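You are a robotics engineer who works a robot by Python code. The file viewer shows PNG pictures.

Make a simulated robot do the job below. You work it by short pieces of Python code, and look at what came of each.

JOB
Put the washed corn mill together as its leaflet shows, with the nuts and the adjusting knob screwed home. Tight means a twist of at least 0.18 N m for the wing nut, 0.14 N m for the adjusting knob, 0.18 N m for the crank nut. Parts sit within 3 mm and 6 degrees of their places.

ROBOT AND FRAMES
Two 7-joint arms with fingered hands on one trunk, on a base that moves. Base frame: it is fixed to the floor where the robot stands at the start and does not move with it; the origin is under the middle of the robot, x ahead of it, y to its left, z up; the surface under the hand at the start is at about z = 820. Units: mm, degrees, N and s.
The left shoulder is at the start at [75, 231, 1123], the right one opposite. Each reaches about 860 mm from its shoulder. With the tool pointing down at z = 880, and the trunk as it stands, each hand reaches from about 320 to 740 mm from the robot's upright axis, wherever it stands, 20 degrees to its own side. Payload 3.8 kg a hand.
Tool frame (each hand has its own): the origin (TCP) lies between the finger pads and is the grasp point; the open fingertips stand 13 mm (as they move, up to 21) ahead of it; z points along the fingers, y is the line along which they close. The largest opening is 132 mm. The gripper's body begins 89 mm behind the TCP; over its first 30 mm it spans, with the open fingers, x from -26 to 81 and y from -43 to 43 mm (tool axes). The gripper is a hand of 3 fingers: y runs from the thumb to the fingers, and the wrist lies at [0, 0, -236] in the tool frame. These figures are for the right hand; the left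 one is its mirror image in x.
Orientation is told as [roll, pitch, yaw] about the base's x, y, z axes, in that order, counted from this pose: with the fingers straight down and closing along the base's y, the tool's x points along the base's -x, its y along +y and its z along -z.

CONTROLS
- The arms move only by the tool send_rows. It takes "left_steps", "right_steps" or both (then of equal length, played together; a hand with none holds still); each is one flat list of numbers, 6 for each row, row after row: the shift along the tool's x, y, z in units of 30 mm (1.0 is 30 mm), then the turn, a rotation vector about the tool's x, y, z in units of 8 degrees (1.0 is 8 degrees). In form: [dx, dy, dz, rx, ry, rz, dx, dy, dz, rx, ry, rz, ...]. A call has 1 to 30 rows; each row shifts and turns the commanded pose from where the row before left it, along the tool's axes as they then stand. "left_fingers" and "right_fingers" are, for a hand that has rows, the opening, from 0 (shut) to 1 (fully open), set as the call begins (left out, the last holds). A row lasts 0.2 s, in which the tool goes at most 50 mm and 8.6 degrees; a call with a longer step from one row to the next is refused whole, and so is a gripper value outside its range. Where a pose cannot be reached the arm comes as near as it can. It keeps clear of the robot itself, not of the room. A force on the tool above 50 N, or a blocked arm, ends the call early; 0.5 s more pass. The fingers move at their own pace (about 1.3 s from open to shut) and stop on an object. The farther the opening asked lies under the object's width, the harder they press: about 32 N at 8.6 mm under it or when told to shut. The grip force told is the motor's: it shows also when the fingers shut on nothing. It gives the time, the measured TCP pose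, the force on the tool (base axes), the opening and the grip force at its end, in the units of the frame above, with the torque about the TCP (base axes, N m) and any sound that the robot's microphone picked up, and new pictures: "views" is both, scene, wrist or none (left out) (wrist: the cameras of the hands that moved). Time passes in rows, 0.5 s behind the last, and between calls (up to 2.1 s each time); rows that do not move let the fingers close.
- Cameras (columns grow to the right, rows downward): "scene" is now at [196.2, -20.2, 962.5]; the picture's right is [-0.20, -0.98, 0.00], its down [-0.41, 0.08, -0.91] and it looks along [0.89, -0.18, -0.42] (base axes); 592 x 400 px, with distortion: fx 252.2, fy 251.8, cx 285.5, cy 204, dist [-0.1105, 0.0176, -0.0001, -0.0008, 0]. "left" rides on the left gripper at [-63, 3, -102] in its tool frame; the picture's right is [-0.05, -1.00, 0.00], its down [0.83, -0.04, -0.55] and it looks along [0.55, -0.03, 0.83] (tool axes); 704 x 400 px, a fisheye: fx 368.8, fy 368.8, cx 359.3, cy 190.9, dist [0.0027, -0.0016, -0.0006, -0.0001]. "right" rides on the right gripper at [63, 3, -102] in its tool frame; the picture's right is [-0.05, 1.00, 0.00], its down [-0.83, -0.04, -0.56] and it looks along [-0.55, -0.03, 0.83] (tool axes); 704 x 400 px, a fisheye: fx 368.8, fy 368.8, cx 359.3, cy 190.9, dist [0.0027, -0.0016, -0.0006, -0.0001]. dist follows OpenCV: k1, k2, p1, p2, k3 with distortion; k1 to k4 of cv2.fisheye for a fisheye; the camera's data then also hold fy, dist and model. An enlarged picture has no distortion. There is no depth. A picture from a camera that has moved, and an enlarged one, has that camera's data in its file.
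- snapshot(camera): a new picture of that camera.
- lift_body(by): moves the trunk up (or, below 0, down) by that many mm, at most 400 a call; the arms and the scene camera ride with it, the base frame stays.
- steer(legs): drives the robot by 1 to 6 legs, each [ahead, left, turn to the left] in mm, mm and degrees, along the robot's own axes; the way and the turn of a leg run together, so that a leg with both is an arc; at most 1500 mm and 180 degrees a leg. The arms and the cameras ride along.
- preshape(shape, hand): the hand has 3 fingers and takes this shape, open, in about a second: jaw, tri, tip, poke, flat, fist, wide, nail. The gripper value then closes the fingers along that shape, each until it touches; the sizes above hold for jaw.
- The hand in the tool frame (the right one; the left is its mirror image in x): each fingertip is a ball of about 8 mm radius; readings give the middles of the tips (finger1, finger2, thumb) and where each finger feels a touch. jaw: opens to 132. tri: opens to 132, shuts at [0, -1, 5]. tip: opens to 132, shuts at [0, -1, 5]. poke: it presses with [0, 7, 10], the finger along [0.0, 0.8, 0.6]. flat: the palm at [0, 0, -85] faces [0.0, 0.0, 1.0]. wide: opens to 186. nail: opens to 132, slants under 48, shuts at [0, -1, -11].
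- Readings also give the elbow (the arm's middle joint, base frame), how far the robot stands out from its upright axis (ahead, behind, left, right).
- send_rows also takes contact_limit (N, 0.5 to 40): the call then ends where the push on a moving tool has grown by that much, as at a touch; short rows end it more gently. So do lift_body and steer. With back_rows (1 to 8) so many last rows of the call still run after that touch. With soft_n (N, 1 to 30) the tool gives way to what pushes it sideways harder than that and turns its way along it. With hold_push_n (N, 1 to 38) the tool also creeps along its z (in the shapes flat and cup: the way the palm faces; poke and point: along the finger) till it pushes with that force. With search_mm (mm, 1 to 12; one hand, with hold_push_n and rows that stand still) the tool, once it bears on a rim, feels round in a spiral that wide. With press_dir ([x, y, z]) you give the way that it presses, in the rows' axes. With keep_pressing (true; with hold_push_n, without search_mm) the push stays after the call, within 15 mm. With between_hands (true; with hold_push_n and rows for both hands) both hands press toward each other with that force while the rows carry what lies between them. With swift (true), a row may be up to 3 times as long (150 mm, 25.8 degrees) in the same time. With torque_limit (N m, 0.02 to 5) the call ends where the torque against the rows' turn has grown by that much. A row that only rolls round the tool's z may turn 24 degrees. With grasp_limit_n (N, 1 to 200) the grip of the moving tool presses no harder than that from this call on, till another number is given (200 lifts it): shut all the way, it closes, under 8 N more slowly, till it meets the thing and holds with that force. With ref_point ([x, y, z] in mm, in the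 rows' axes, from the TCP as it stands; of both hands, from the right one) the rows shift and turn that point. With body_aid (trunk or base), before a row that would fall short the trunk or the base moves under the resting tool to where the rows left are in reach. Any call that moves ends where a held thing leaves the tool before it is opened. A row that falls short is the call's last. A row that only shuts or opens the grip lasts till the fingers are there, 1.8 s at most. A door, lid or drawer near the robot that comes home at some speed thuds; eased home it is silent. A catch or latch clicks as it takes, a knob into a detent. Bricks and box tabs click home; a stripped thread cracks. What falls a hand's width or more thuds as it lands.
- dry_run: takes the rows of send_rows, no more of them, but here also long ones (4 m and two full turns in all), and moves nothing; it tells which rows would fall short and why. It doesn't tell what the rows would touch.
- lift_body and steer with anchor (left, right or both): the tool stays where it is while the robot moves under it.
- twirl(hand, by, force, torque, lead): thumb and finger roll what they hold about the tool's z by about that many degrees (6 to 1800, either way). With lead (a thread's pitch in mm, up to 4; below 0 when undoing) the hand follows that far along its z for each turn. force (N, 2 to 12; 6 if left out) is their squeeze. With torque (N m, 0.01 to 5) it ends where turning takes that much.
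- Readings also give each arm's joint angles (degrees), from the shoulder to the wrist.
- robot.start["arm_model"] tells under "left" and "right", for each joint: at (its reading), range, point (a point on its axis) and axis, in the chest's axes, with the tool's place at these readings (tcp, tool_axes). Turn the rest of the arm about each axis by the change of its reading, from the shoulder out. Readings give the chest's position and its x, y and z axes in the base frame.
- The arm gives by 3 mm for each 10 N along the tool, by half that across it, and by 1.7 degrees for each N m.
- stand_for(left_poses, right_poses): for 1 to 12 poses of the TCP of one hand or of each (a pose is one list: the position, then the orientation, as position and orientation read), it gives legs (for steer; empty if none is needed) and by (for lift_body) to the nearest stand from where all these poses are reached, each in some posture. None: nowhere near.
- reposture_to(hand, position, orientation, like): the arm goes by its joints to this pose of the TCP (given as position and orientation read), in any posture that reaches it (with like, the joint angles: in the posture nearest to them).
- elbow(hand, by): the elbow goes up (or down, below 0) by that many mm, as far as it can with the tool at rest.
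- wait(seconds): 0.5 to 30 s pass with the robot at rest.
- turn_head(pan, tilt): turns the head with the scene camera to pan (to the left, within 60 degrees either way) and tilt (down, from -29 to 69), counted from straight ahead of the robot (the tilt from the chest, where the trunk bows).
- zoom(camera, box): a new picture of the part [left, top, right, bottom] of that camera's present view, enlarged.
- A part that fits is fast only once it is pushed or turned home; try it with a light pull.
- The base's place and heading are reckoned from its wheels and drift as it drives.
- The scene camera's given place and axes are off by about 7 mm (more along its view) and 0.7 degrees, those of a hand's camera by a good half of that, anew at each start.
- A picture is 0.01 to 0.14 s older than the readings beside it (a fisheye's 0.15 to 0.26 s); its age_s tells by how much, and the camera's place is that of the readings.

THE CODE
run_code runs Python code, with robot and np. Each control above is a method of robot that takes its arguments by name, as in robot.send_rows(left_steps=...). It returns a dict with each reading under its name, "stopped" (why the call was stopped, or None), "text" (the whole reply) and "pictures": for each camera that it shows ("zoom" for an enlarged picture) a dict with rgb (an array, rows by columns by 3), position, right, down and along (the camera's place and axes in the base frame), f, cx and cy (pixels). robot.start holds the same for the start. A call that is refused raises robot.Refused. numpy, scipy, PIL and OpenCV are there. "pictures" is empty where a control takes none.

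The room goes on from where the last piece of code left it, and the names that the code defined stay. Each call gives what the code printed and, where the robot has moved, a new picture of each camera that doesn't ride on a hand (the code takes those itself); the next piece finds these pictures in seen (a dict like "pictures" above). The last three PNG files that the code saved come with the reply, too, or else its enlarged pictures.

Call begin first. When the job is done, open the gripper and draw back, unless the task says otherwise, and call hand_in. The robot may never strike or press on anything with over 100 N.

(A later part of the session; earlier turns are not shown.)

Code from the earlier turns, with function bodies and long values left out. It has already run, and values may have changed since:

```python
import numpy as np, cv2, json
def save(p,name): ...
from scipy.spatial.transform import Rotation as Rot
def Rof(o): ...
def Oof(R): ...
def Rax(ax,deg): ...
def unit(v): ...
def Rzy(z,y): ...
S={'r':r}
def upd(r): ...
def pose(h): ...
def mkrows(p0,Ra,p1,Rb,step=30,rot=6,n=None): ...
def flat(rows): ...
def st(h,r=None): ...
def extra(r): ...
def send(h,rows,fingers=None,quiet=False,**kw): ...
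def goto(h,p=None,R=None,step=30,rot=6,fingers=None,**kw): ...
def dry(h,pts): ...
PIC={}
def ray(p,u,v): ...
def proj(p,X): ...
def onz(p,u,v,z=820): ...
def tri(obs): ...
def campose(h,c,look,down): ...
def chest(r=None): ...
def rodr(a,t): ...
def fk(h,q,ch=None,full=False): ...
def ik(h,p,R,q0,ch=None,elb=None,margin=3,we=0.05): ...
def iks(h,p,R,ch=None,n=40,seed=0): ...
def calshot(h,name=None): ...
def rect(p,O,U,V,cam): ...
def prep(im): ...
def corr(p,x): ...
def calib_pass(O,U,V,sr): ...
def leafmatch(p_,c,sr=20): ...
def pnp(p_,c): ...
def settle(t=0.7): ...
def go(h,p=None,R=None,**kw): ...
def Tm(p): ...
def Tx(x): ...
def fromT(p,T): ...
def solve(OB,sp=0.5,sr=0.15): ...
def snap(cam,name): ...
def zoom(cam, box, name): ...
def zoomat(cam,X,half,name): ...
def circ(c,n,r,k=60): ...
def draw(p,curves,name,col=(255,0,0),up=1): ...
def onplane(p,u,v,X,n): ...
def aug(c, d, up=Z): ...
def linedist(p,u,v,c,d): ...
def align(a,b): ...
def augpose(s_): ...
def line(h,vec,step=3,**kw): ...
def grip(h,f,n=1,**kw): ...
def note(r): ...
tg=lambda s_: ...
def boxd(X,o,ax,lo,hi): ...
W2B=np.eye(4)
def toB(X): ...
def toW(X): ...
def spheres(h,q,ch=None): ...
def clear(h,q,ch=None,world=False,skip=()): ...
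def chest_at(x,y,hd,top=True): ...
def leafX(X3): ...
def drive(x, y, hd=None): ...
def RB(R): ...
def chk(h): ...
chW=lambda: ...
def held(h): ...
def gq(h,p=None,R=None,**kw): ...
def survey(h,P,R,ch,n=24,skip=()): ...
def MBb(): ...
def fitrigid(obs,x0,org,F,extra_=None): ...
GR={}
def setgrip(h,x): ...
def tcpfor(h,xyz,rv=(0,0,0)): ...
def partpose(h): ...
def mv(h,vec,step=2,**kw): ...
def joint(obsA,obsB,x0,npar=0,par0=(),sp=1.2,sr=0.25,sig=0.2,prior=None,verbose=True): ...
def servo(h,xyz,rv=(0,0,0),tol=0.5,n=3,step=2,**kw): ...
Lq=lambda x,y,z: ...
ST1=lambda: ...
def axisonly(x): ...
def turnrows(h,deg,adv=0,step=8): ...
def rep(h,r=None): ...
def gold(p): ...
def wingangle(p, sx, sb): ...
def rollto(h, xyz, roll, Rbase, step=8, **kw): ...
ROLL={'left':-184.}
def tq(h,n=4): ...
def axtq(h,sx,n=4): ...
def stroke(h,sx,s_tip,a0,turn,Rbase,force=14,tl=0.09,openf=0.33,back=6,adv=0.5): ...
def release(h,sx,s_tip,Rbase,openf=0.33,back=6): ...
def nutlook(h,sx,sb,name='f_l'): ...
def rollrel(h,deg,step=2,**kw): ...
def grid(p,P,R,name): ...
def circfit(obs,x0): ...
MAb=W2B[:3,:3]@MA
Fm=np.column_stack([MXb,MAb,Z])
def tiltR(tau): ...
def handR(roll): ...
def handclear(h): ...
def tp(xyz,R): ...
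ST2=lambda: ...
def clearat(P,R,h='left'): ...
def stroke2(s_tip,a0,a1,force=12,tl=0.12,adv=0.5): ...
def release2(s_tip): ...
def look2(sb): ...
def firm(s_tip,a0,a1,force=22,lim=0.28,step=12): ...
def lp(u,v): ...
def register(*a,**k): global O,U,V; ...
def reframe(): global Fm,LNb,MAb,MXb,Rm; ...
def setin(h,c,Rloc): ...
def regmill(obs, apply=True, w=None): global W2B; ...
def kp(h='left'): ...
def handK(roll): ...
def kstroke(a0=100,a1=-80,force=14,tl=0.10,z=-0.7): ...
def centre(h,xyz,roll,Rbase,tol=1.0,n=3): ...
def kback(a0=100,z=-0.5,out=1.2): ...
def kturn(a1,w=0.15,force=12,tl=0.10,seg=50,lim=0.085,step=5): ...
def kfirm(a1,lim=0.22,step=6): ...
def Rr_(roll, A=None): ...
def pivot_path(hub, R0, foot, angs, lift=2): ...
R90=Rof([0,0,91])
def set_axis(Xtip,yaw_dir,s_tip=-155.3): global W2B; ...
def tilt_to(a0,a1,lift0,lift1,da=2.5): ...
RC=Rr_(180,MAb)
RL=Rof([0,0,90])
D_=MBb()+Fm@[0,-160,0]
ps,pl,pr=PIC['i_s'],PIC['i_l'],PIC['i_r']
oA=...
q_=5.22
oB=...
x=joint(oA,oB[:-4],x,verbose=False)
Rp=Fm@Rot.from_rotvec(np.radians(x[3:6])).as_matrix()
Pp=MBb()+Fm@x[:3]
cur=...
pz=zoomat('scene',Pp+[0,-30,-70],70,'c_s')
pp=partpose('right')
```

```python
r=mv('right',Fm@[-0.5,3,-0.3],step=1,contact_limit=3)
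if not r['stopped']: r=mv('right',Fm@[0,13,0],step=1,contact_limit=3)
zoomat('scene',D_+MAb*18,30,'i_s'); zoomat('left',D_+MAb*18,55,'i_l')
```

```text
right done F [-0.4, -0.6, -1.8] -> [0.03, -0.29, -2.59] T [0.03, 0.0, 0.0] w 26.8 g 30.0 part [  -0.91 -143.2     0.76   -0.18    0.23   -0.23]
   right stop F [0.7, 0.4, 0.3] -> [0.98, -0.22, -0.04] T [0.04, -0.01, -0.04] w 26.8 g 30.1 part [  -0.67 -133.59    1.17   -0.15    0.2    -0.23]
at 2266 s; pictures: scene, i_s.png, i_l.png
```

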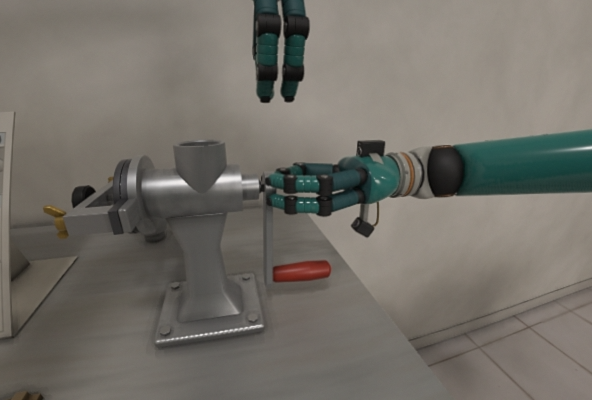

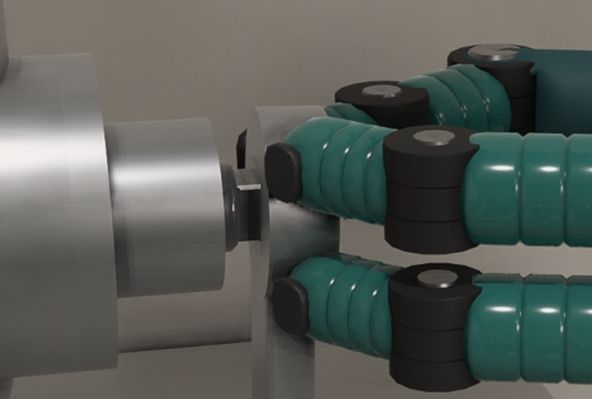

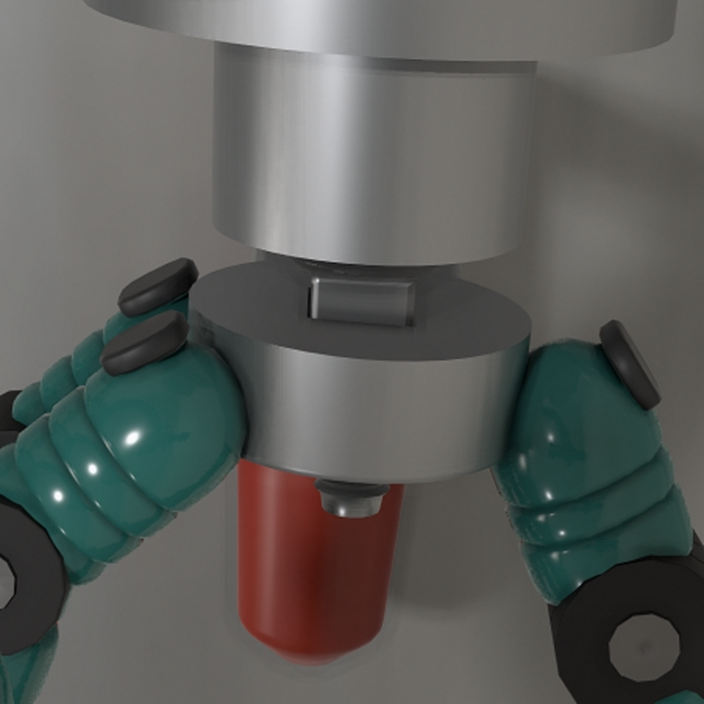

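```python
r=upd(robot.send_rows(right_steps=[0.]*6*10,hold_push_n=4)); note(r); settle(); print(partpose('right'),S['r']['right_mean force'])
r=upd(robot.send_rows(right_steps=[0.]*6*10,hold_push_n=8)); note(r); settle(); print(partpose('right'),S['r']['right_mean force']); held('right')
zoomat('scene',D_+MAb*22,30,'i_s'); zoomat('left',D_+MAb*22,55,'i_l')
```

```text
>> right_touch: [[9.4, 15.8, 4.2], [-8.8, 15.0, 4.1], [0.5, -15.7, 3.2]]
[  -0.32 -128.99    1.37   -0.15    0.2    -0.13] [1.5, -3.66, 0.54]
   >> right_touch: [[8.4, 15.6, 4.2], [-8.8, 15.4, 3.9], [1.0, -14.9, 2.8]]
[   0.78 -128.89   -0.04   -0.17    0.22   -0.13] [0.19, -8.23, 1.07]
   held [486.5, -440.0, 989.5] [0.19, -8.23, 1.07] 26.9 29.9 [[9.2, 16.5, 4.4], [-9.2, 15.3, 3.9], [1.6, -14.7, 2.4]]
at 2272 s; pictures: scene, i_s.png, i_l.png
```

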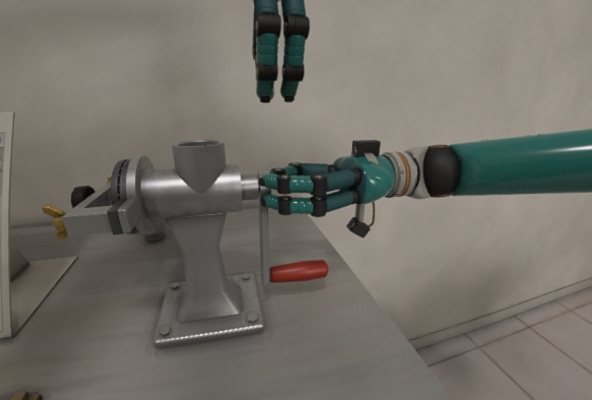

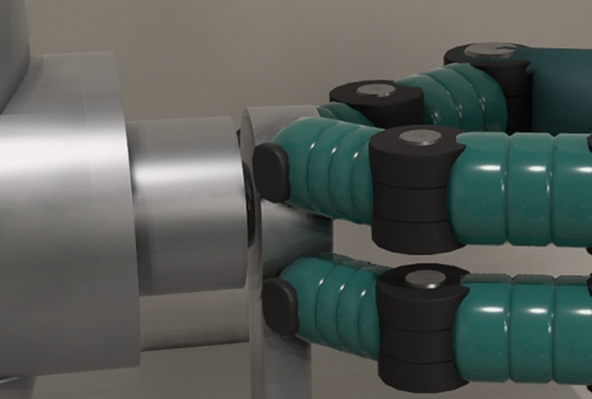

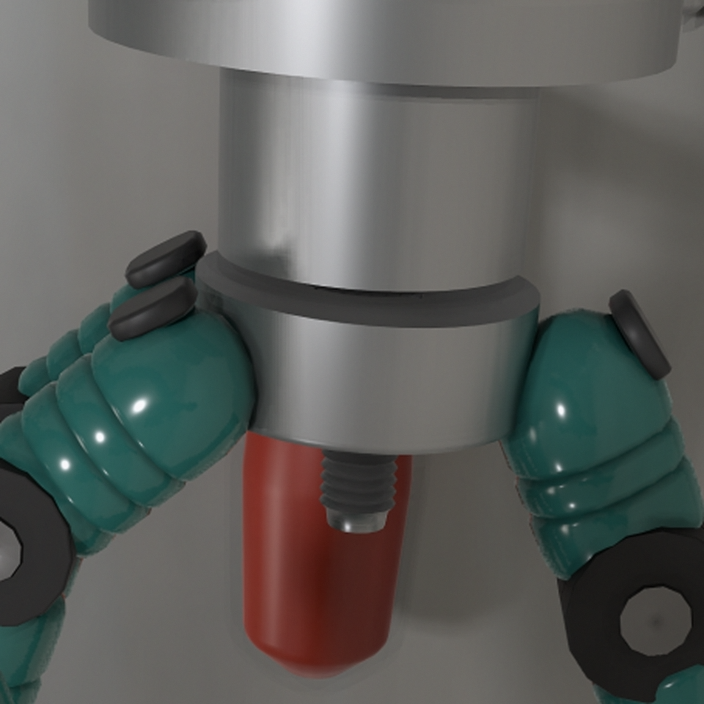

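```python
grip('right',0.36); settle(1); held('right')
line('right',-MAb*50,step=4,contact_limit=5); settle(1)
zoomat('scene',D_+MAb*22,30,'i_s'); zoomat('left',D_+MAb*22,55,'i_l'); zoomat('right',MBb()+Fm@[0,-145,0],80,'i_r')
```

```text
held [486.5, -440.5, 989.6] [0.09, 0.02, -0.11] 48.5 0.1 None
right p [485.8, -483.3, 989.6] o [-38.6, -88.0, 126.8] F [0.4, -0.6, -0.5] T [0.0, 0.0, 0.0] w 48.4 g 0.1 | stop: None
at 2279 s; pictures: scene, i_s.png, i_l.png, i_r.png
```

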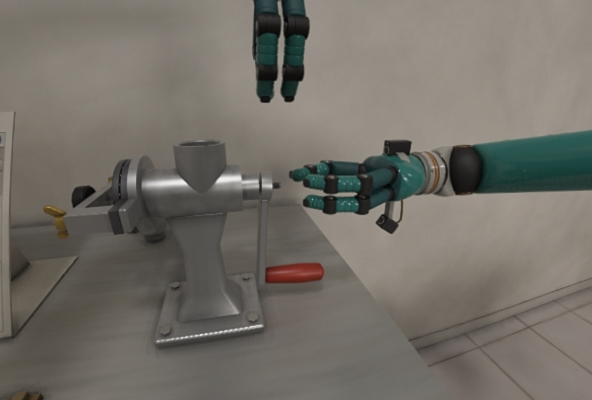

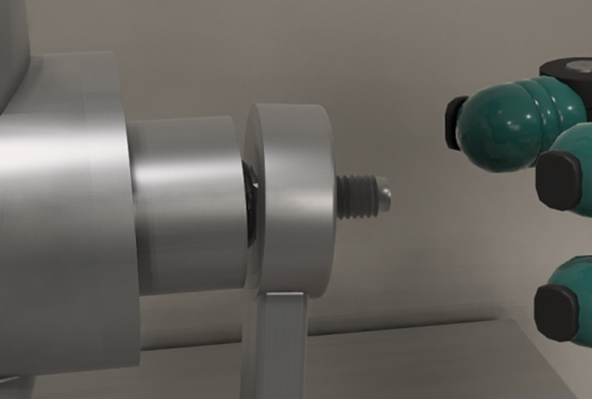

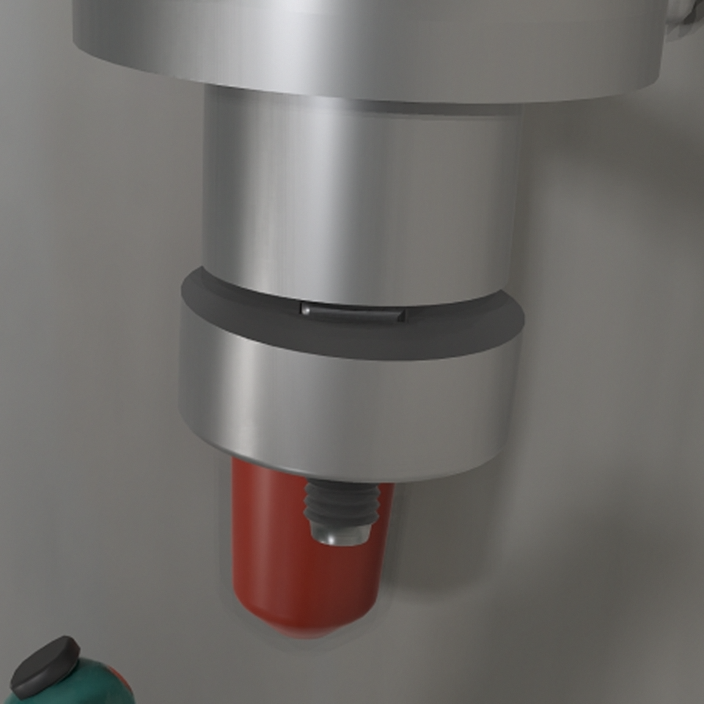

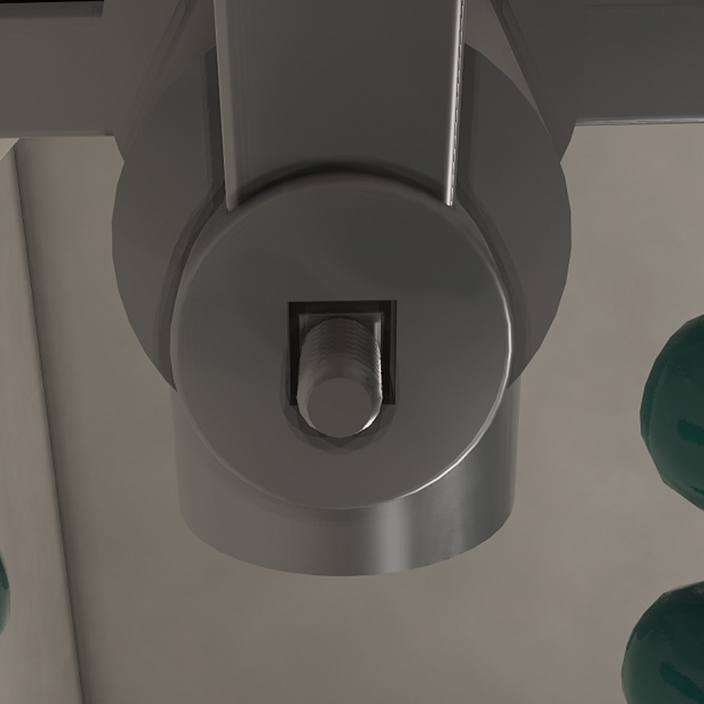

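```python
A0=np.asarray(PIC['i_s']['rgb']).astype(float)
settle(15); p1=zoomat('scene',D_+MAb*22,30,'i_s2'); zoomat('left',D_+MAb*22,55,'i_l')
A1=np.asarray(p1['rgb']).astype(float)
def edge(A,row,c0,c1):
    g=A[row-5:row+5,c0:c1].mean((0,2)); d=np.abs(np.diff(g)); i=d.argmax(); return c0+i
for row in(130,280,380): print(row,edge(A0,row,295,345),edge(A1,row,295,345))
```

```text
130 331 331
280 328 328
380 302 303
at 2294 s; pictures: scene, i_s2.png, i_l.png
```

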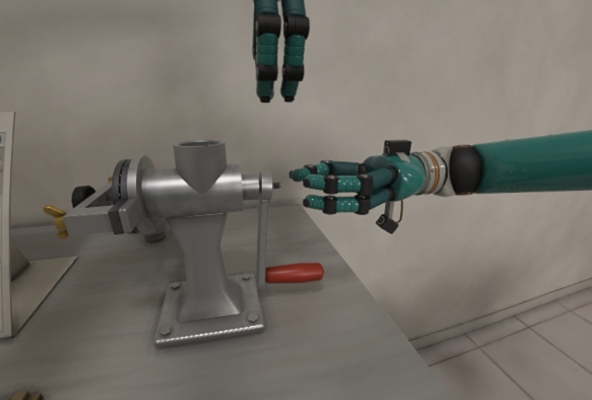

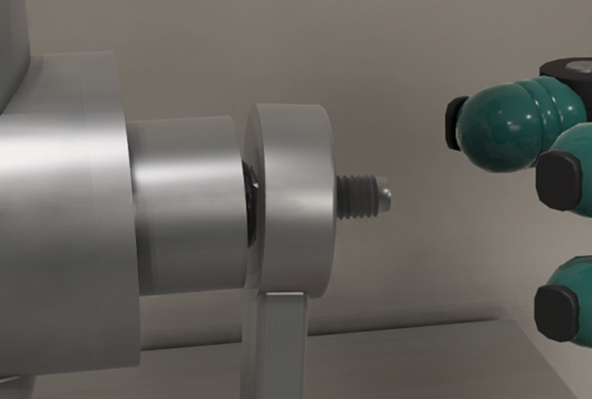

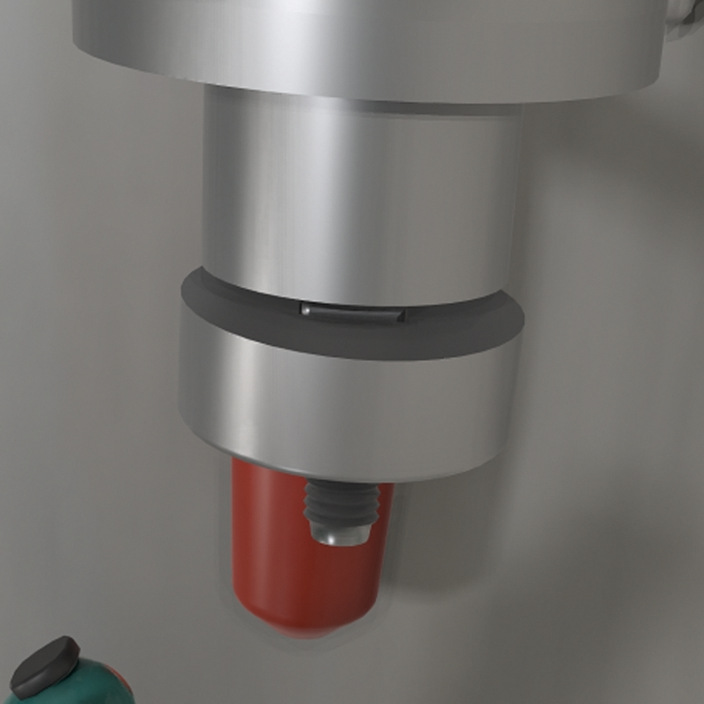

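```python
gq('left',[450,-330,1170],Rof([0,0,90]),step=15); gq('left',[400,-150,1170],Rof([0,0,135]),step=20); chk('left')
gq('right',[470,-540,1060],RC,step=12); chk('right')
r=dry('right',[([440,-560,1120],Rax([1,0,0],-45)@RC),([410,-560,1160],R90)])
gq('right',[440,-560,1120],Rax([1,0,0],-45)@RC,step=12,rot=5); chk('right')
gq('right',[410,-560,1160],R90,step=12,rot=5); chk('right')
BASE_C=list(S['r']['robot x, y, heading']); W2B_C=W2B.copy()
r=upd(robot.turn_head(pan=40,tilt=35))
drive(-20,-367); drive(-20,350)
r=upd(robot.turn_head(pan=-25,tilt=22)); settle(); 
W2B[2,3]=0; register(); reframe()
zoomat('scene',toB([341,209,828]),25,'n_s')
```

```text
q [134.4, 73.5, -105.0, 105.9, -54.3, 87.7, 95.9] elbow [191.1, 65.0, 1402.5] clear (264.2, 'mill', 'wrist')
  q [49.6, 72.0, -53.9, 88.7, -2.9, 63.7, -14.2] elbow [199.9, -882.1, 1130.7] clear (177.0, 'mill', 'cam')
every row is in reach
right fingertips at the last pose, as now bent (base frame): [[380.0, -573.0, 1155.0], [379.0, -549.0, 1155.0], [444.0, -560.0, 1156.0]]
  q [82.3, 86.8, -64.5, 103.9, -40.4, 66.7, 31.3] elbow [186.9, -886.1, 1264.1] clear (231.5, 'mill', 'wrist')
  q [109.3, 70.2, -71.7, 106.0, -64.5, 100.1, 62.3] elbow [254.5, -808.4, 1331.8] clear (239.6, 'mill', 'wrist')
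at [-20.4, -370.7, 0.6] None
at [-25.7, 356.0, 0.9] None
register [2.46 6.87 0.06 1.47] n 128 med 0.05
at 2323 s; pictures: scene, n_s.png
```

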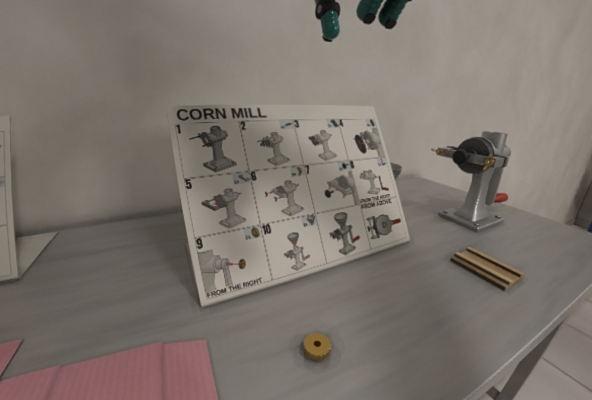

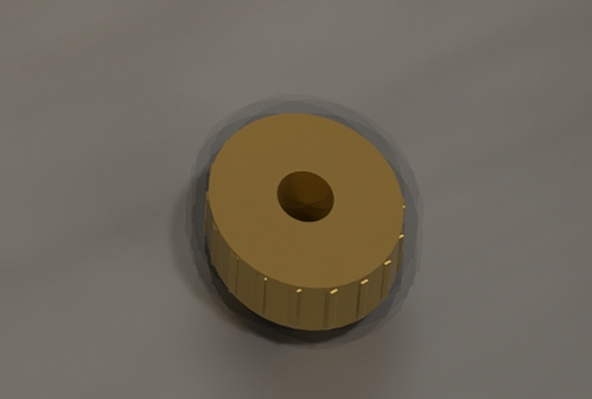

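```python
N0=onz(PIC['n_s'],305,196,832.5); print(N0); st('right')
r=dry('right',[([N0[0],N0[1],1000],R90),([N0[0],N0[1],835],R90)])
gq('right',[N0[0],N0[1],1000],R90,step=15); chk('right')
gq('right',[N0[0],N0[1],880],R90,step=10,contact_limit=8); chk('right')
zoomat('right',N0,70,'n1')
```

```text
[336.69 211.12 832.5 ]
right p [375.6, 168.3, 1159.8] o [-0.2, 0.1, 91.3] F [1.4, 0.2, -0.2] T [-0.03, 0.01, -0.02] w 48.4 g 0.0 | stop: None
every row is in reach
right fingertips at the last pose, as now bent (base frame): [[306.0, 200.0, 830.0], [305.0, 224.0, 830.0], [370.0, 213.0, 831.0]]
  q [96.2, 65.0, -79.1, 123.9, -80.9, 82.2, 78.7] elbow [251.9, -75.2, 1271.2] clear (222.9, 'leaf', 'wrist')
  q [84.5, 59.0, -87.1, 121.6, -96.9, 73.5, 81.0] elbow [264.5, -64.4, 1205.1] clear (164.2, 'leaf', 'wrist')
at 2334 s; pictures: scene, n1.png
```

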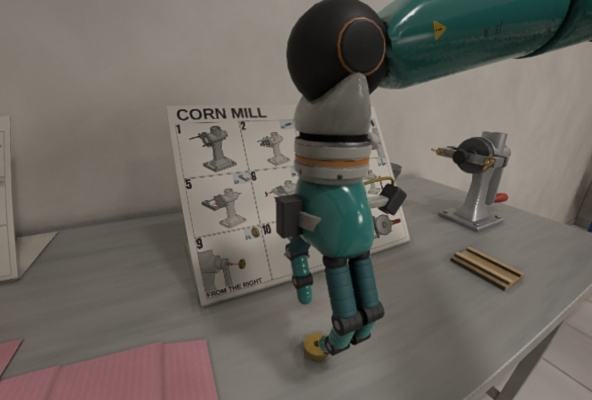

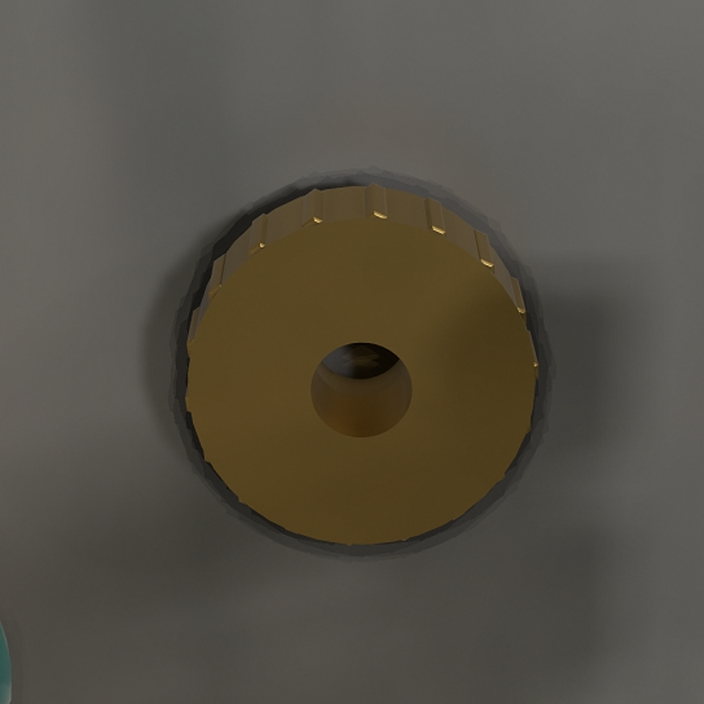

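```python
n1=PIC['n1']; N1,e=tri([(n1,361.5,390),(PIC['n_s'],305,196)]); print(N1,e)
N1=onz(n1,361.5,390,832.3); print(N1,np.linalg.norm(onz(n1,189,385,832.3)-onz(n1,535,390,832.3)),np.linalg.norm(onz(n1,311,390,832.3)-onz(n1,412,390,832.3)))
Rn_=R90@Rax([1,0,0],-0.4); Ph=N1-R90@[0,1.3,0]
grip('right',0.30)
gq('right',[Ph[0],Ph[1],850],Rn_,step=5,contact_limit=5); st('right')
gq('right',[Ph[0],Ph[1],841],Rn_,step=3,contact_limit=4); st('right')
r=upd(robot.send_rows(right_steps=[0.]*6*8,hold_push_n=3)); note(r); st('right'); print(S['r']['right_fingertips'])
zoomat('right',N1,100,'n2')
```

```text
[335.66 212.1  834.38] [0.24, 0.24]
[335.85 213.15 832.3 ] 30.130463298977855 8.800731183180726
right p [336.2, 215.1, 849.1] o [0.2, 0.0, 91.0] F [0.2, 1.4, 0.0] T [0.04, 0.0, 0.01] w 39.1 g 0.0 | stop: None
right p [337.3, 211.8, 840.7] o [0.5, -0.3, 90.9] F [-0.7, -0.7, 0.4] T [0.0, 0.0, 0.0] w 39.1 g 0.1 | stop: None
   >> right_touch: [[13.3, 27.4, 15.0], -, [1.3, -32.2, 15.0]]
right p [337.0, 212.6, 833.4] o [0.5, -0.2, 90.9] F [-0.8, -0.1, 4.9] T [-0.07, 0.06, 0.03] w 39.1 g 0.0 | stop: None
[[12.9, 28.2, 5.6], [-12.4, 27.4, 5.4], [0.0, -27.5, 3.9]]
at 2341 s; pictures: scene, n2.png
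```

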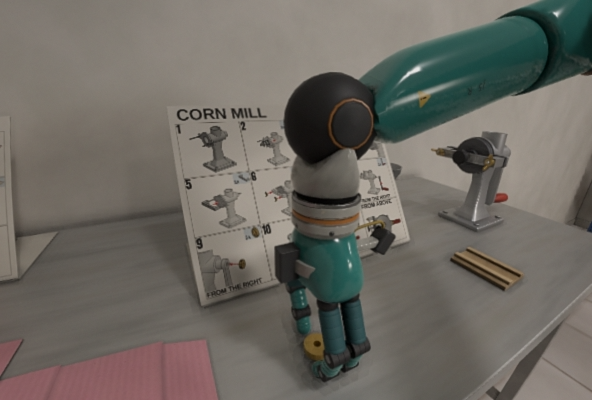

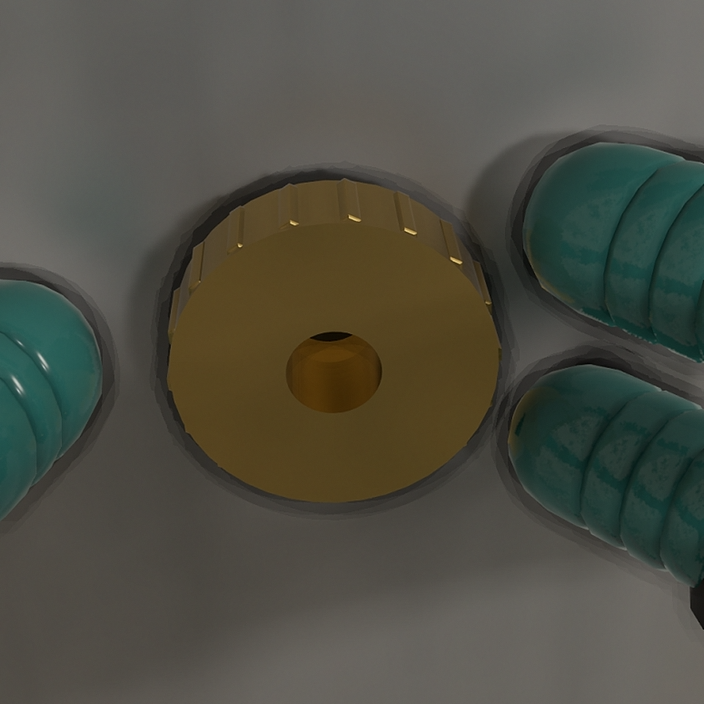

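```python
r=upd(robot.send_rows(right_steps=[0.]*6*8,right_fingers=0.13,hold_push_n=2.5,grasp_limit_n=16)); note(r); settle(1); held('right'); print(S['r']['right_fingertips'])
PN=pose('right')[0].copy(); zoomat('right',N1,100,'n2')
line('right',[0,0,25],step=4); settle(); held('right')
zoomat('right',pose('right')[0],100,'n3')
gq('right',[345,190,1060],Rn_,step=12); held('right'); r=upd(robot.turn_head(pan=-25,tilt=5)); settle(); zoomat('scene',pose('right')[0]-[0,0,5],35,'n_s')
```

```text
>> right_touch: [[9.0, 15.3, 6.4], [-6.8, 14.4, 3.4], [0.0, -11.9, 2.7]]
   held [336.2, 213.3, 833.5] [-0.21, -0.54, 2.89] 25.6 16.2 [[9.0, 15.3, 5.8], [-7.2, 14.4, 3.7], [-0.8, -12.5, 3.2]]
[[12.6, 18.9, 3.9], [-12.0, 18.4, 4.4], [0.2, -17.9, 2.9]]
   >> right_touch: [[8.3, 15.3, 3.9], [-7.0, 13.9, 4.3], [-0.5, -11.8, 3.3]]
right p [337.4, 212.6, 858.0] o [0.5, -0.2, 90.9] F [1.3, 1.0, 0.0] T [0.03, -0.01, -0.02] w 25.5 g 15.7 | stop: None
   held [337.5, 212.5, 857.9] [-0.29, -0.13, -0.41] 24.7 16.1 [[7.5, 14.9, 3.7], [-6.3, 13.4, 3.7], [0.8, -11.8, 3.6]]
   held [346.8, 189.8, 1059.3] [0.2, -0.13, -0.71] 24.7 16.1 [[7.5, 14.3, 3.9], [-7.1, 14.3, 3.4], [0.2, -11.6, 2.6]]
at 2353 s; pictures: scene, n2.png, n3.png, n_s.png
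```

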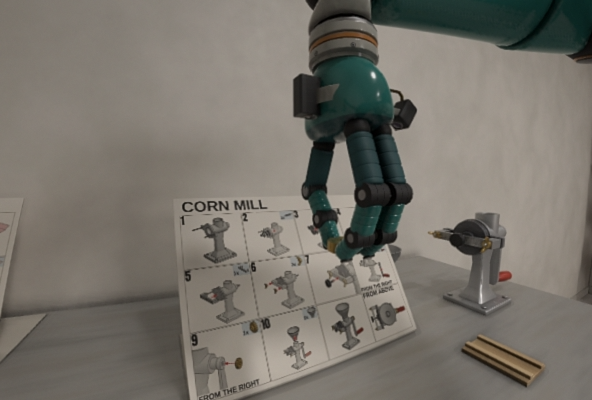

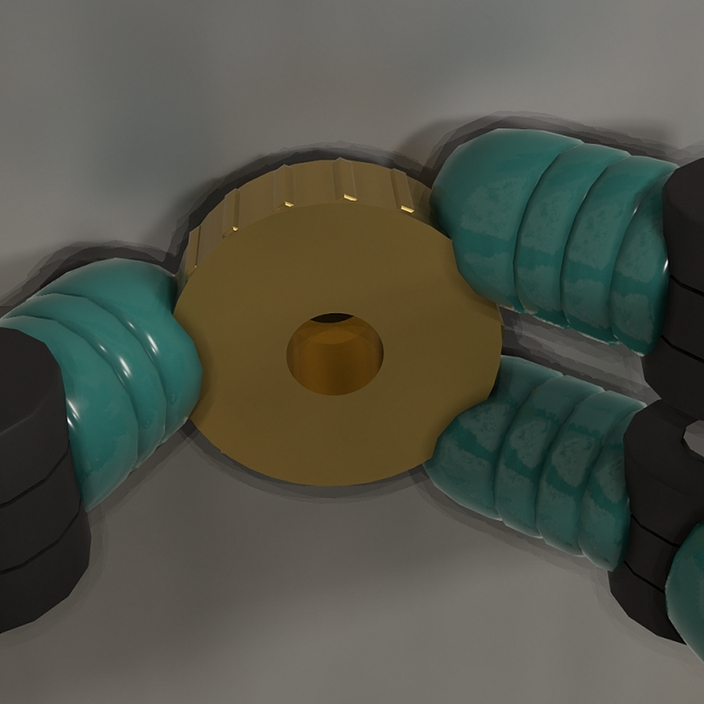

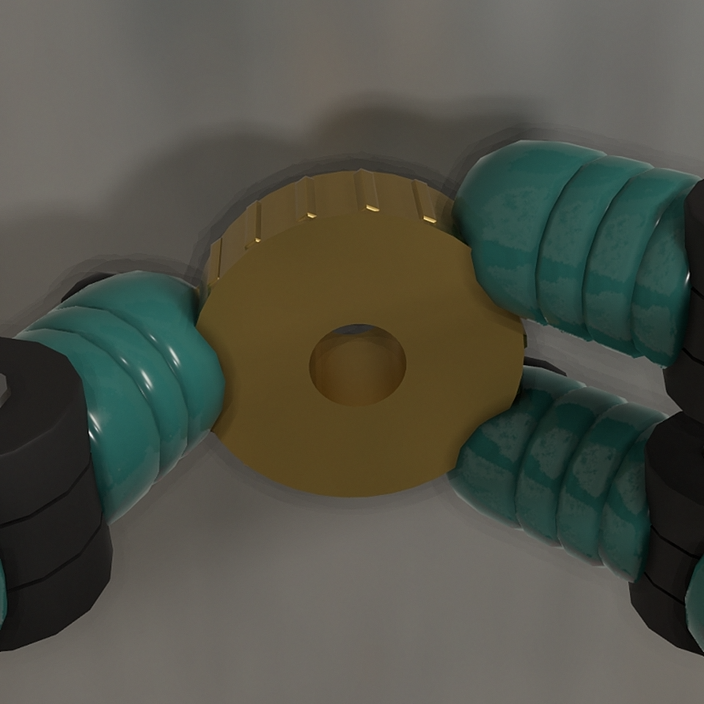

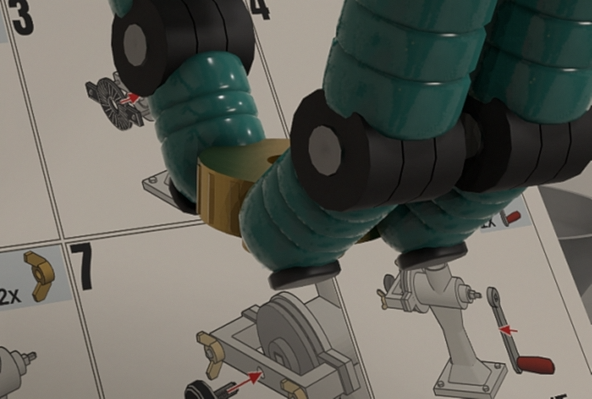

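```python
gq('right',[375,165,1160],R90,step=12); held('right')
r=upd(robot.turn_head(pan=-45,tilt=30))
drive(-20,-372,1.2); drive(-3,-372); held('right')
W2B=W2B_C.copy(); reframe()
r=upd(robot.turn_head(pan=-15,tilt=22)); settle()
gq('right',[440,-570,1120],Rax([1,0,0],-45)@RC,step=12,rot=5); chk('right')
gq('right',[480,-550,1030],RC,step=12,rot=5); chk('right'); held('right')
gq('left',[440,-280,1165],Rof([0,0,110]),step=15); gq('left',[485,-445,1100],RL,step=12); chk('left')
D_=MBb()+Fm@[0,-150,0]
zoomat('scene',D_,40,'i_s'); zoomat('left',D_,70,'i_l')
```

```text
held [375.0, 165.2, 1161.6] [-0.14, 0.17, -0.53] 23.6 15.9 [[7.8, 13.4, 3.4], [-7.0, 13.6, 3.6], [-0.6, -12.1, 2.6]]
   >> right_touch: [[8.8, 14.9, 4.5], [-7.1, 14.3, 3.8], [0.0, -11.6, 3.0]]
at [-17.9, -383.9, 0.8] None
   >> right_touch: [[8.1, 14.6, 4.5], [-6.8, 13.2, 3.7], [0.8, -12.0, 2.7]]
at [-5.0, -374.4, 1.1] None
   held [393.7, -566.0, 1161.3] [-0.14, 0.03, -0.44] 24.4 16.0 [[8.6, 14.6, 4.6], [-7.4, 13.0, 3.6], [-0.3, -11.9, 2.2]]
  q [79.9, 84.8, -59.5, 100.3, -42.3, 70.1, 31.6] elbow [177.9, -886.2, 1253.0] clear (241.3, 'mill', 'wrist')
  q [48.0, 64.7, -49.3, 78.7, -9.4, 68.6, -12.4] elbow [198.0, -862.6, 1096.3] clear (185.2, 'mill', 'cam')
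   held [480.5, -548.3, 1029.4] [-0.1, -0.21, -0.5] 24.7 16.3 [[7.7, 15.3, 3.8], [-6.8, 12.8, 3.9], [0.2, -12.3, 3.2]]
  q [121.8, 18.0, -93.8, 54.8, -57.5, 87.6, 57.4] elbow [305.6, -208.7, 1333.6] clear (142.9, 'mill', 'cam')
at 2385 s; pictures: scene, i_s.png, i_l.png
```

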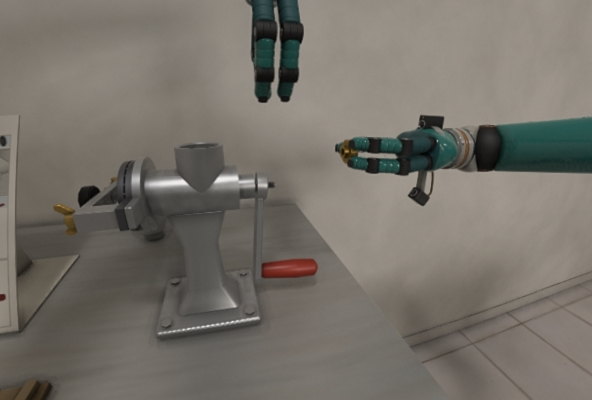

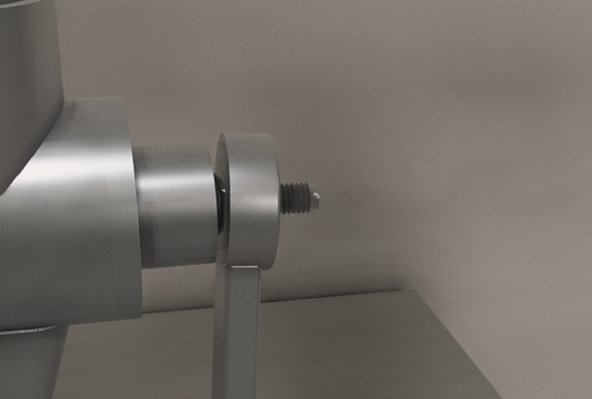

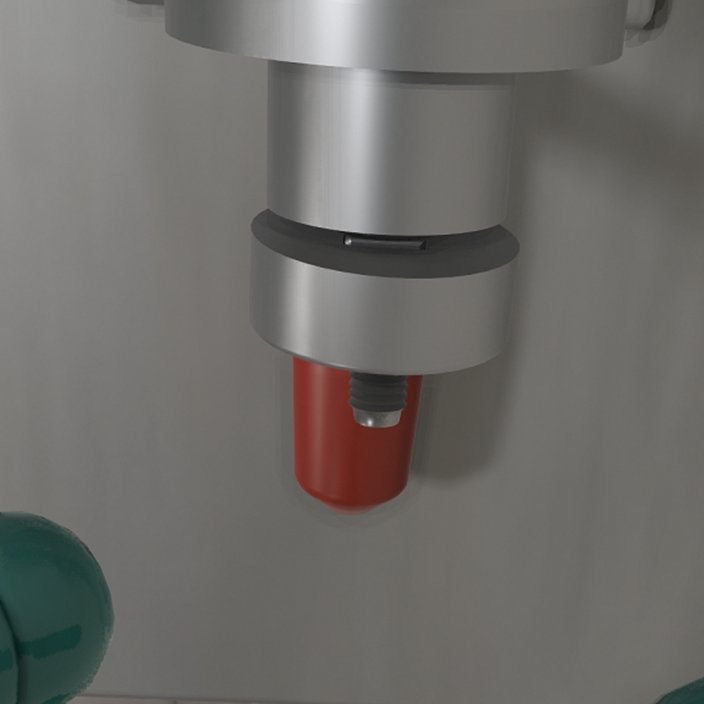

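```python
X,e=tri([(PIC['i_l'],378,420),(PIC['i_s'],317,198)]); print(X,e)
set_axis([X[0],X[1],989.4],[0.006,1,0])
RC=Rr_(180,MAb); GR['right']=(np.array([0.3,1.2,13.5]),RC.T@Fm)
gq('right',*tcpfor('right',[0,-195,0]),step=8,rot=2); servo('right',[0,-168,0],step=4); held('right')
D_=MBb()+Fm@[0,-162,0]
zoomat('scene',D_,32,'i_s'); zoomat('left',D_,60,'i_l'); zoomat('right',D_+[0,-10,0],110,'i_r')
```

```text
[ 488.28 -451.85  988.6 ] [0.13, 0.13]
[ 489.22 -296.55  989.4 ] [0.01 1.   0.  ]
part [  -0.32 -166.75   -0.62   -0.1     0.     -0.06] F [-0.19, -0.15, -0.34]
   held [489.0, -476.8, 989.1] [-0.19, -0.15, -0.34] 24.7 16.3 [[8.0, 15.2, 4.5], [-7.5, 13.0, 4.3], [-0.6, -12.4, 2.9]]
at 2393 s; pictures: scene, i_s.png, i_l.png, i_r.png
```

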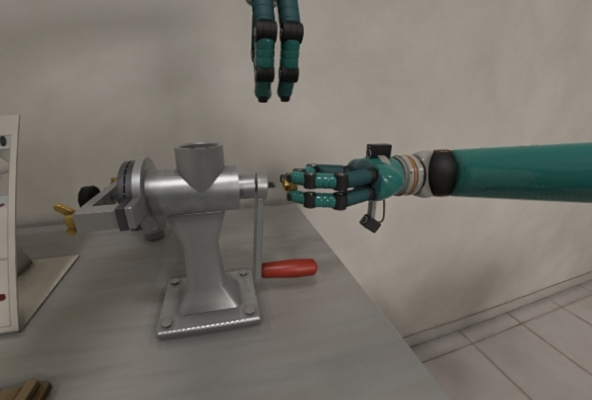

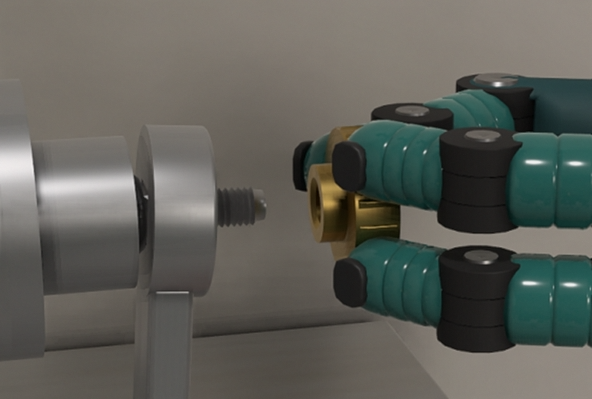

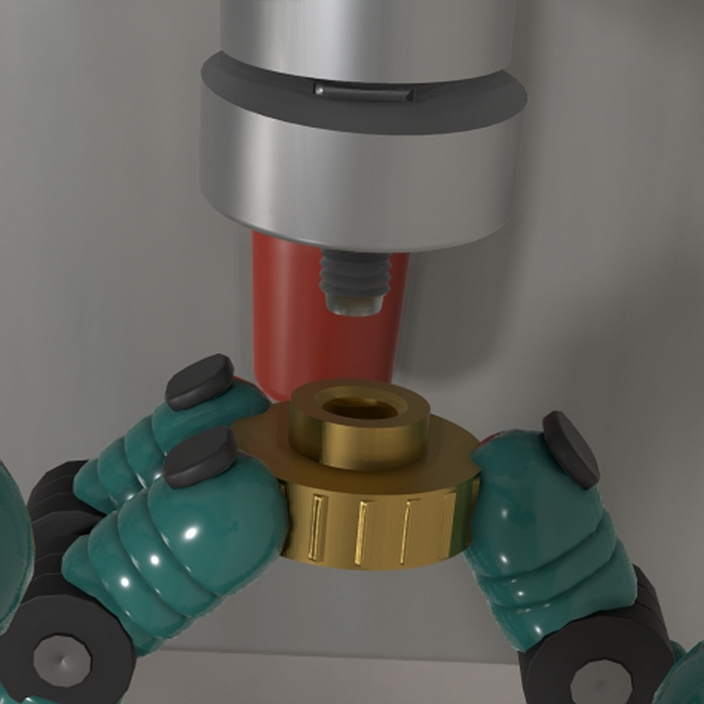

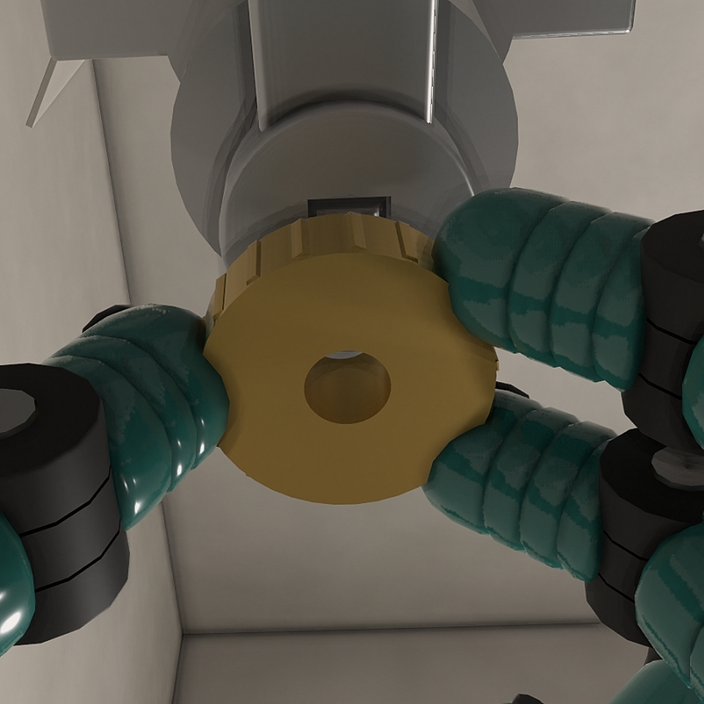

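```python
ps,pl,pr=PIC['i_s'],PIC['i_l'],PIC['i_r']
oA=[(pl,('c',-155.3,2.9),354,317),(pl,('s',3.9),320,277),(pl,('s',3.9),390,277),(ps,('c',-155.3,2.9),267,205),(ps,('s',3.9),235,187),(ps,('s',3.9),235,226),(pr,(5.2,-143.3,-5.2),308,199),(pr,(-5.2,-143.3,-5.2),391,197)]
cB=lambda q:('c',0,q[0]); cD1=lambda q:('c',-q[1],q[3]); cD2=lambda q:('c',-q[2],q[3])
oB=[(pl,cB,361,380),(pl,cB,290,402),(pl,cB,431,407),(pl,cB,360,427),(pl,(0,0,0),360.5,404),(pl,lambda q:('c',-q[1],q[0]),358,470),(pl,cD1,365,494),(pl,cD1,290,481),(pl,cD1,450,486),(pl,cD2,365,570),(pl,cD2,290,558),(pl,cD2,450,559),
    (ps,(0,0,0),317,203),(ps,cB,317,164),(ps,cB,319,243),
    (pr,lambda q:(0,-q[2],0),348,387),(pr,cD2,345,252),(pr,cD2,345,504),(pr,cD2,497,385),(pr,cD2,240,470),(pr,cD1,345,213)]
x=joint(oA,oB,[0,-167,0,0,0,0],4,[7.5,5,13.3,14.8]); print(partpose('right'))
```

```text
pose [   1.51 -166.57   -0.89   -1.24   -0.03   -1.49] sd [ 0.16  0.2   0.23  0.98 52.6   0.95] par [ 8.19  4.92 13.95 14.93]
res [0.03 0.11 0.01 0.01 0.01 0.05 0.14 0.09 0.02 0.03 0.09 0.16 0.09 0.06
 0.03 0.03 0.01 0.   0.06 0.11 0.03 0.11 0.1  0.1  0.06 0.   0.05 0.1
 0.16]
cams [[ 0.1   0.34 -0.1  -0.01  0.05 -0.04]
 [-0.09 -0.15  0.1   0.05 -0.01 -0.05]
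 [-0.74  0.79  0.26 -0.11 -0.15 -0.1 ]]
[  -0.32 -166.75   -0.62   -0.1     0.     -0.06]
at 2393 s; pictures: none, as the robot has not moved
```

```python
setgrip('right',axisonly(x))
servo('right',[0,-159,0],step=2,contact_limit=4)
pp=partpose('right'); r=mv('right',Fm@[-pp[0]*0.7,-151-pp[1],-pp[2]*0.7],step=1,contact_limit=2.5)
zoomat('scene',D_+MAb*8,28,'i_s'); zoomat('left',D_+MAb*8,55,'i_l')
```

```text
in tool [ 0.56 -0.63 13.68]
part [   0.91 -158.95   -1.71    0.35    0.2     0.41] F [0.15, 0.17, -0.57]
   right done F [-0.3, 0.5, -1.1] -> [0.31, 0.01, -0.79] T [0.0, 0.02, -0.01] w 23.6 g 16.5 part [   0.68 -151.15    0.09    0.35    0.2     0.31]
at 2400 s; pictures: scene, i_s.png, i_l.png
```

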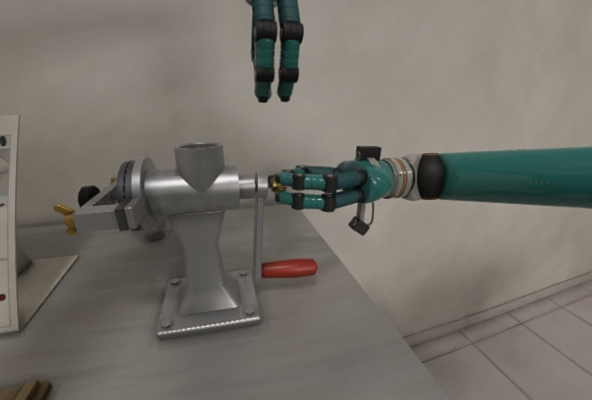

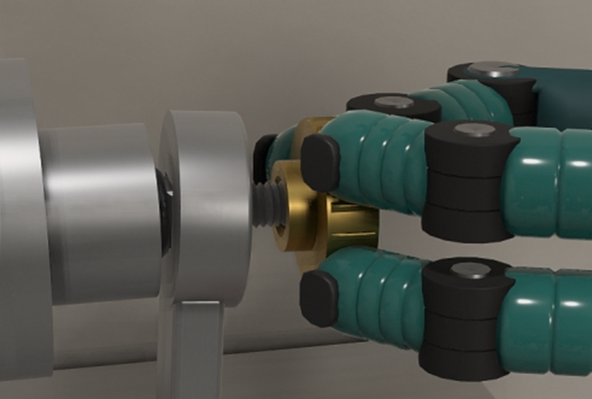

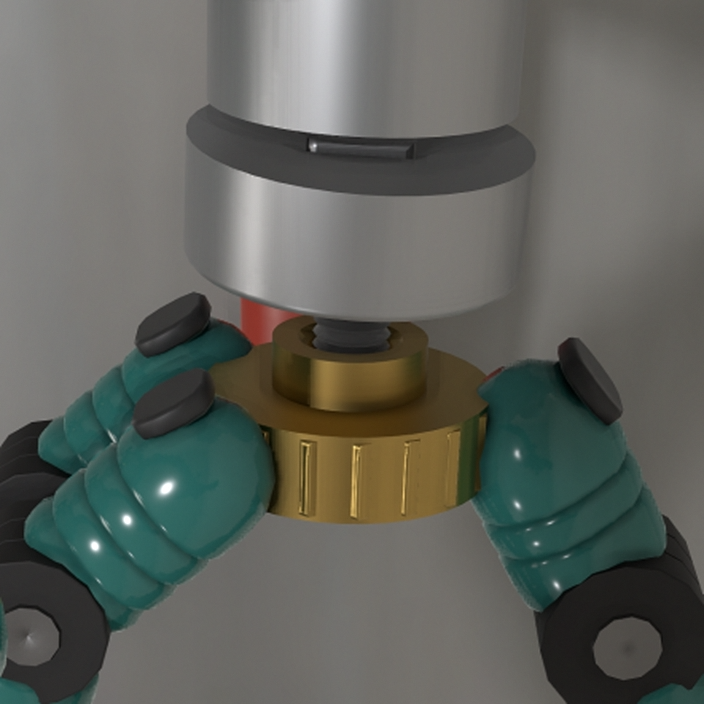

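```python
RN0=tcpfor('right',[0,0,0])[1].copy()
def handN(roll): return Rax(MAb,roll-180)@RN0
def turnR(deg,adv=0,step=5):
    c=GR['right'][0]; ax=GR['right'][1][:,1]; n=int(np.ceil(abs(deg)/step)); Rs=Rax(ax,deg/n); d=c-Rs@c+ax*adv/n; return [list(d/30)+list(ax*deg/n/8)]*n
def rollnow(h,Rb,lo,hi):
    Ra=pose(h)[1]; cand=np.arange(lo,hi,0.5); ROLL[h]=float(cand[np.argmin([np.linalg.norm(Rb(a)-Ra) for a in cand])]); return ROLL[h]
def tqR(n=3):
    F_,T_,P=tq('right',n); c=MBb()+Fm@[0,-152,0]; return -float((T_+np.cross((P-c)/1000,F_))@MAb),F_
ROLL['right']=180
print(robot.dry_run(right_steps=flat(turnR(-120,0,8)))['text'])
r=send('right',turnR(-120,0,5),quiet=True,contact_limit=5); note(r); settle(); print(rollnow('right',handN,40,190),kp('right'),S['r']['right_mean force']); chk('right')
r=mv('right',MAb*7,step=1,contact_limit=2.5)
r=upd(robot.send_rows(right_steps=[0.]*6*6,hold_push_n=3)); note(r); settle(); print(kp('right'),S['r']['right_mean force'])
zoomat('scene',D_+MAb*12,28,'i_s'); zoomat('left',D_+MAb*12,55,'i_l')
```

```text
every row is in reach
right fingertips at the last pose, as now bent (base frame): [[508.0, -458.0, 980.0], [486.0, -458.0, 969.0], [479.0, -458.0, 1006.0]]
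   >> right_touch: [[7.5, 14.0, 4.5], [-8.1, 13.0, 4.1], [0.5, -12.2, 3.0]]
   >> stopped in row 22 (right hand): the force on the tool changed by as much as was asked; the commanded pose now lies on the row's line, as far along as the tool got
81.0 [  -1.49 -151.66    1.51   -0.48   -0.08] [-1.8, -0.23, 0.2]
  q [41.9, 45.4, -32.8, 77.4, -36.0, 66.0, -98.2] elbow [210.0, -803.8, 1015.4] clear (99.3, 'mill', 'cam')
   right stop F [-2.2, 0.4, -5.1] -> [-2.18, -0.43, -7.41] T [-0.13, 0.04, 0.02] w 23.3 g 16.2 part [   0.28 -152.25    7.72    0.46  -99.82    0.48]
   >> right_touch: [[8.2, 16.2, 3.9], [-8.6, 16.1, 3.7], [-0.2, -10.2, 2.4]]
[  -0.63 -150.66    6.62   -0.58   -0.07] [-2.9, -3.08, -8.0]
at 2409 s; pictures: scene, i_s.png, i_l.png
```

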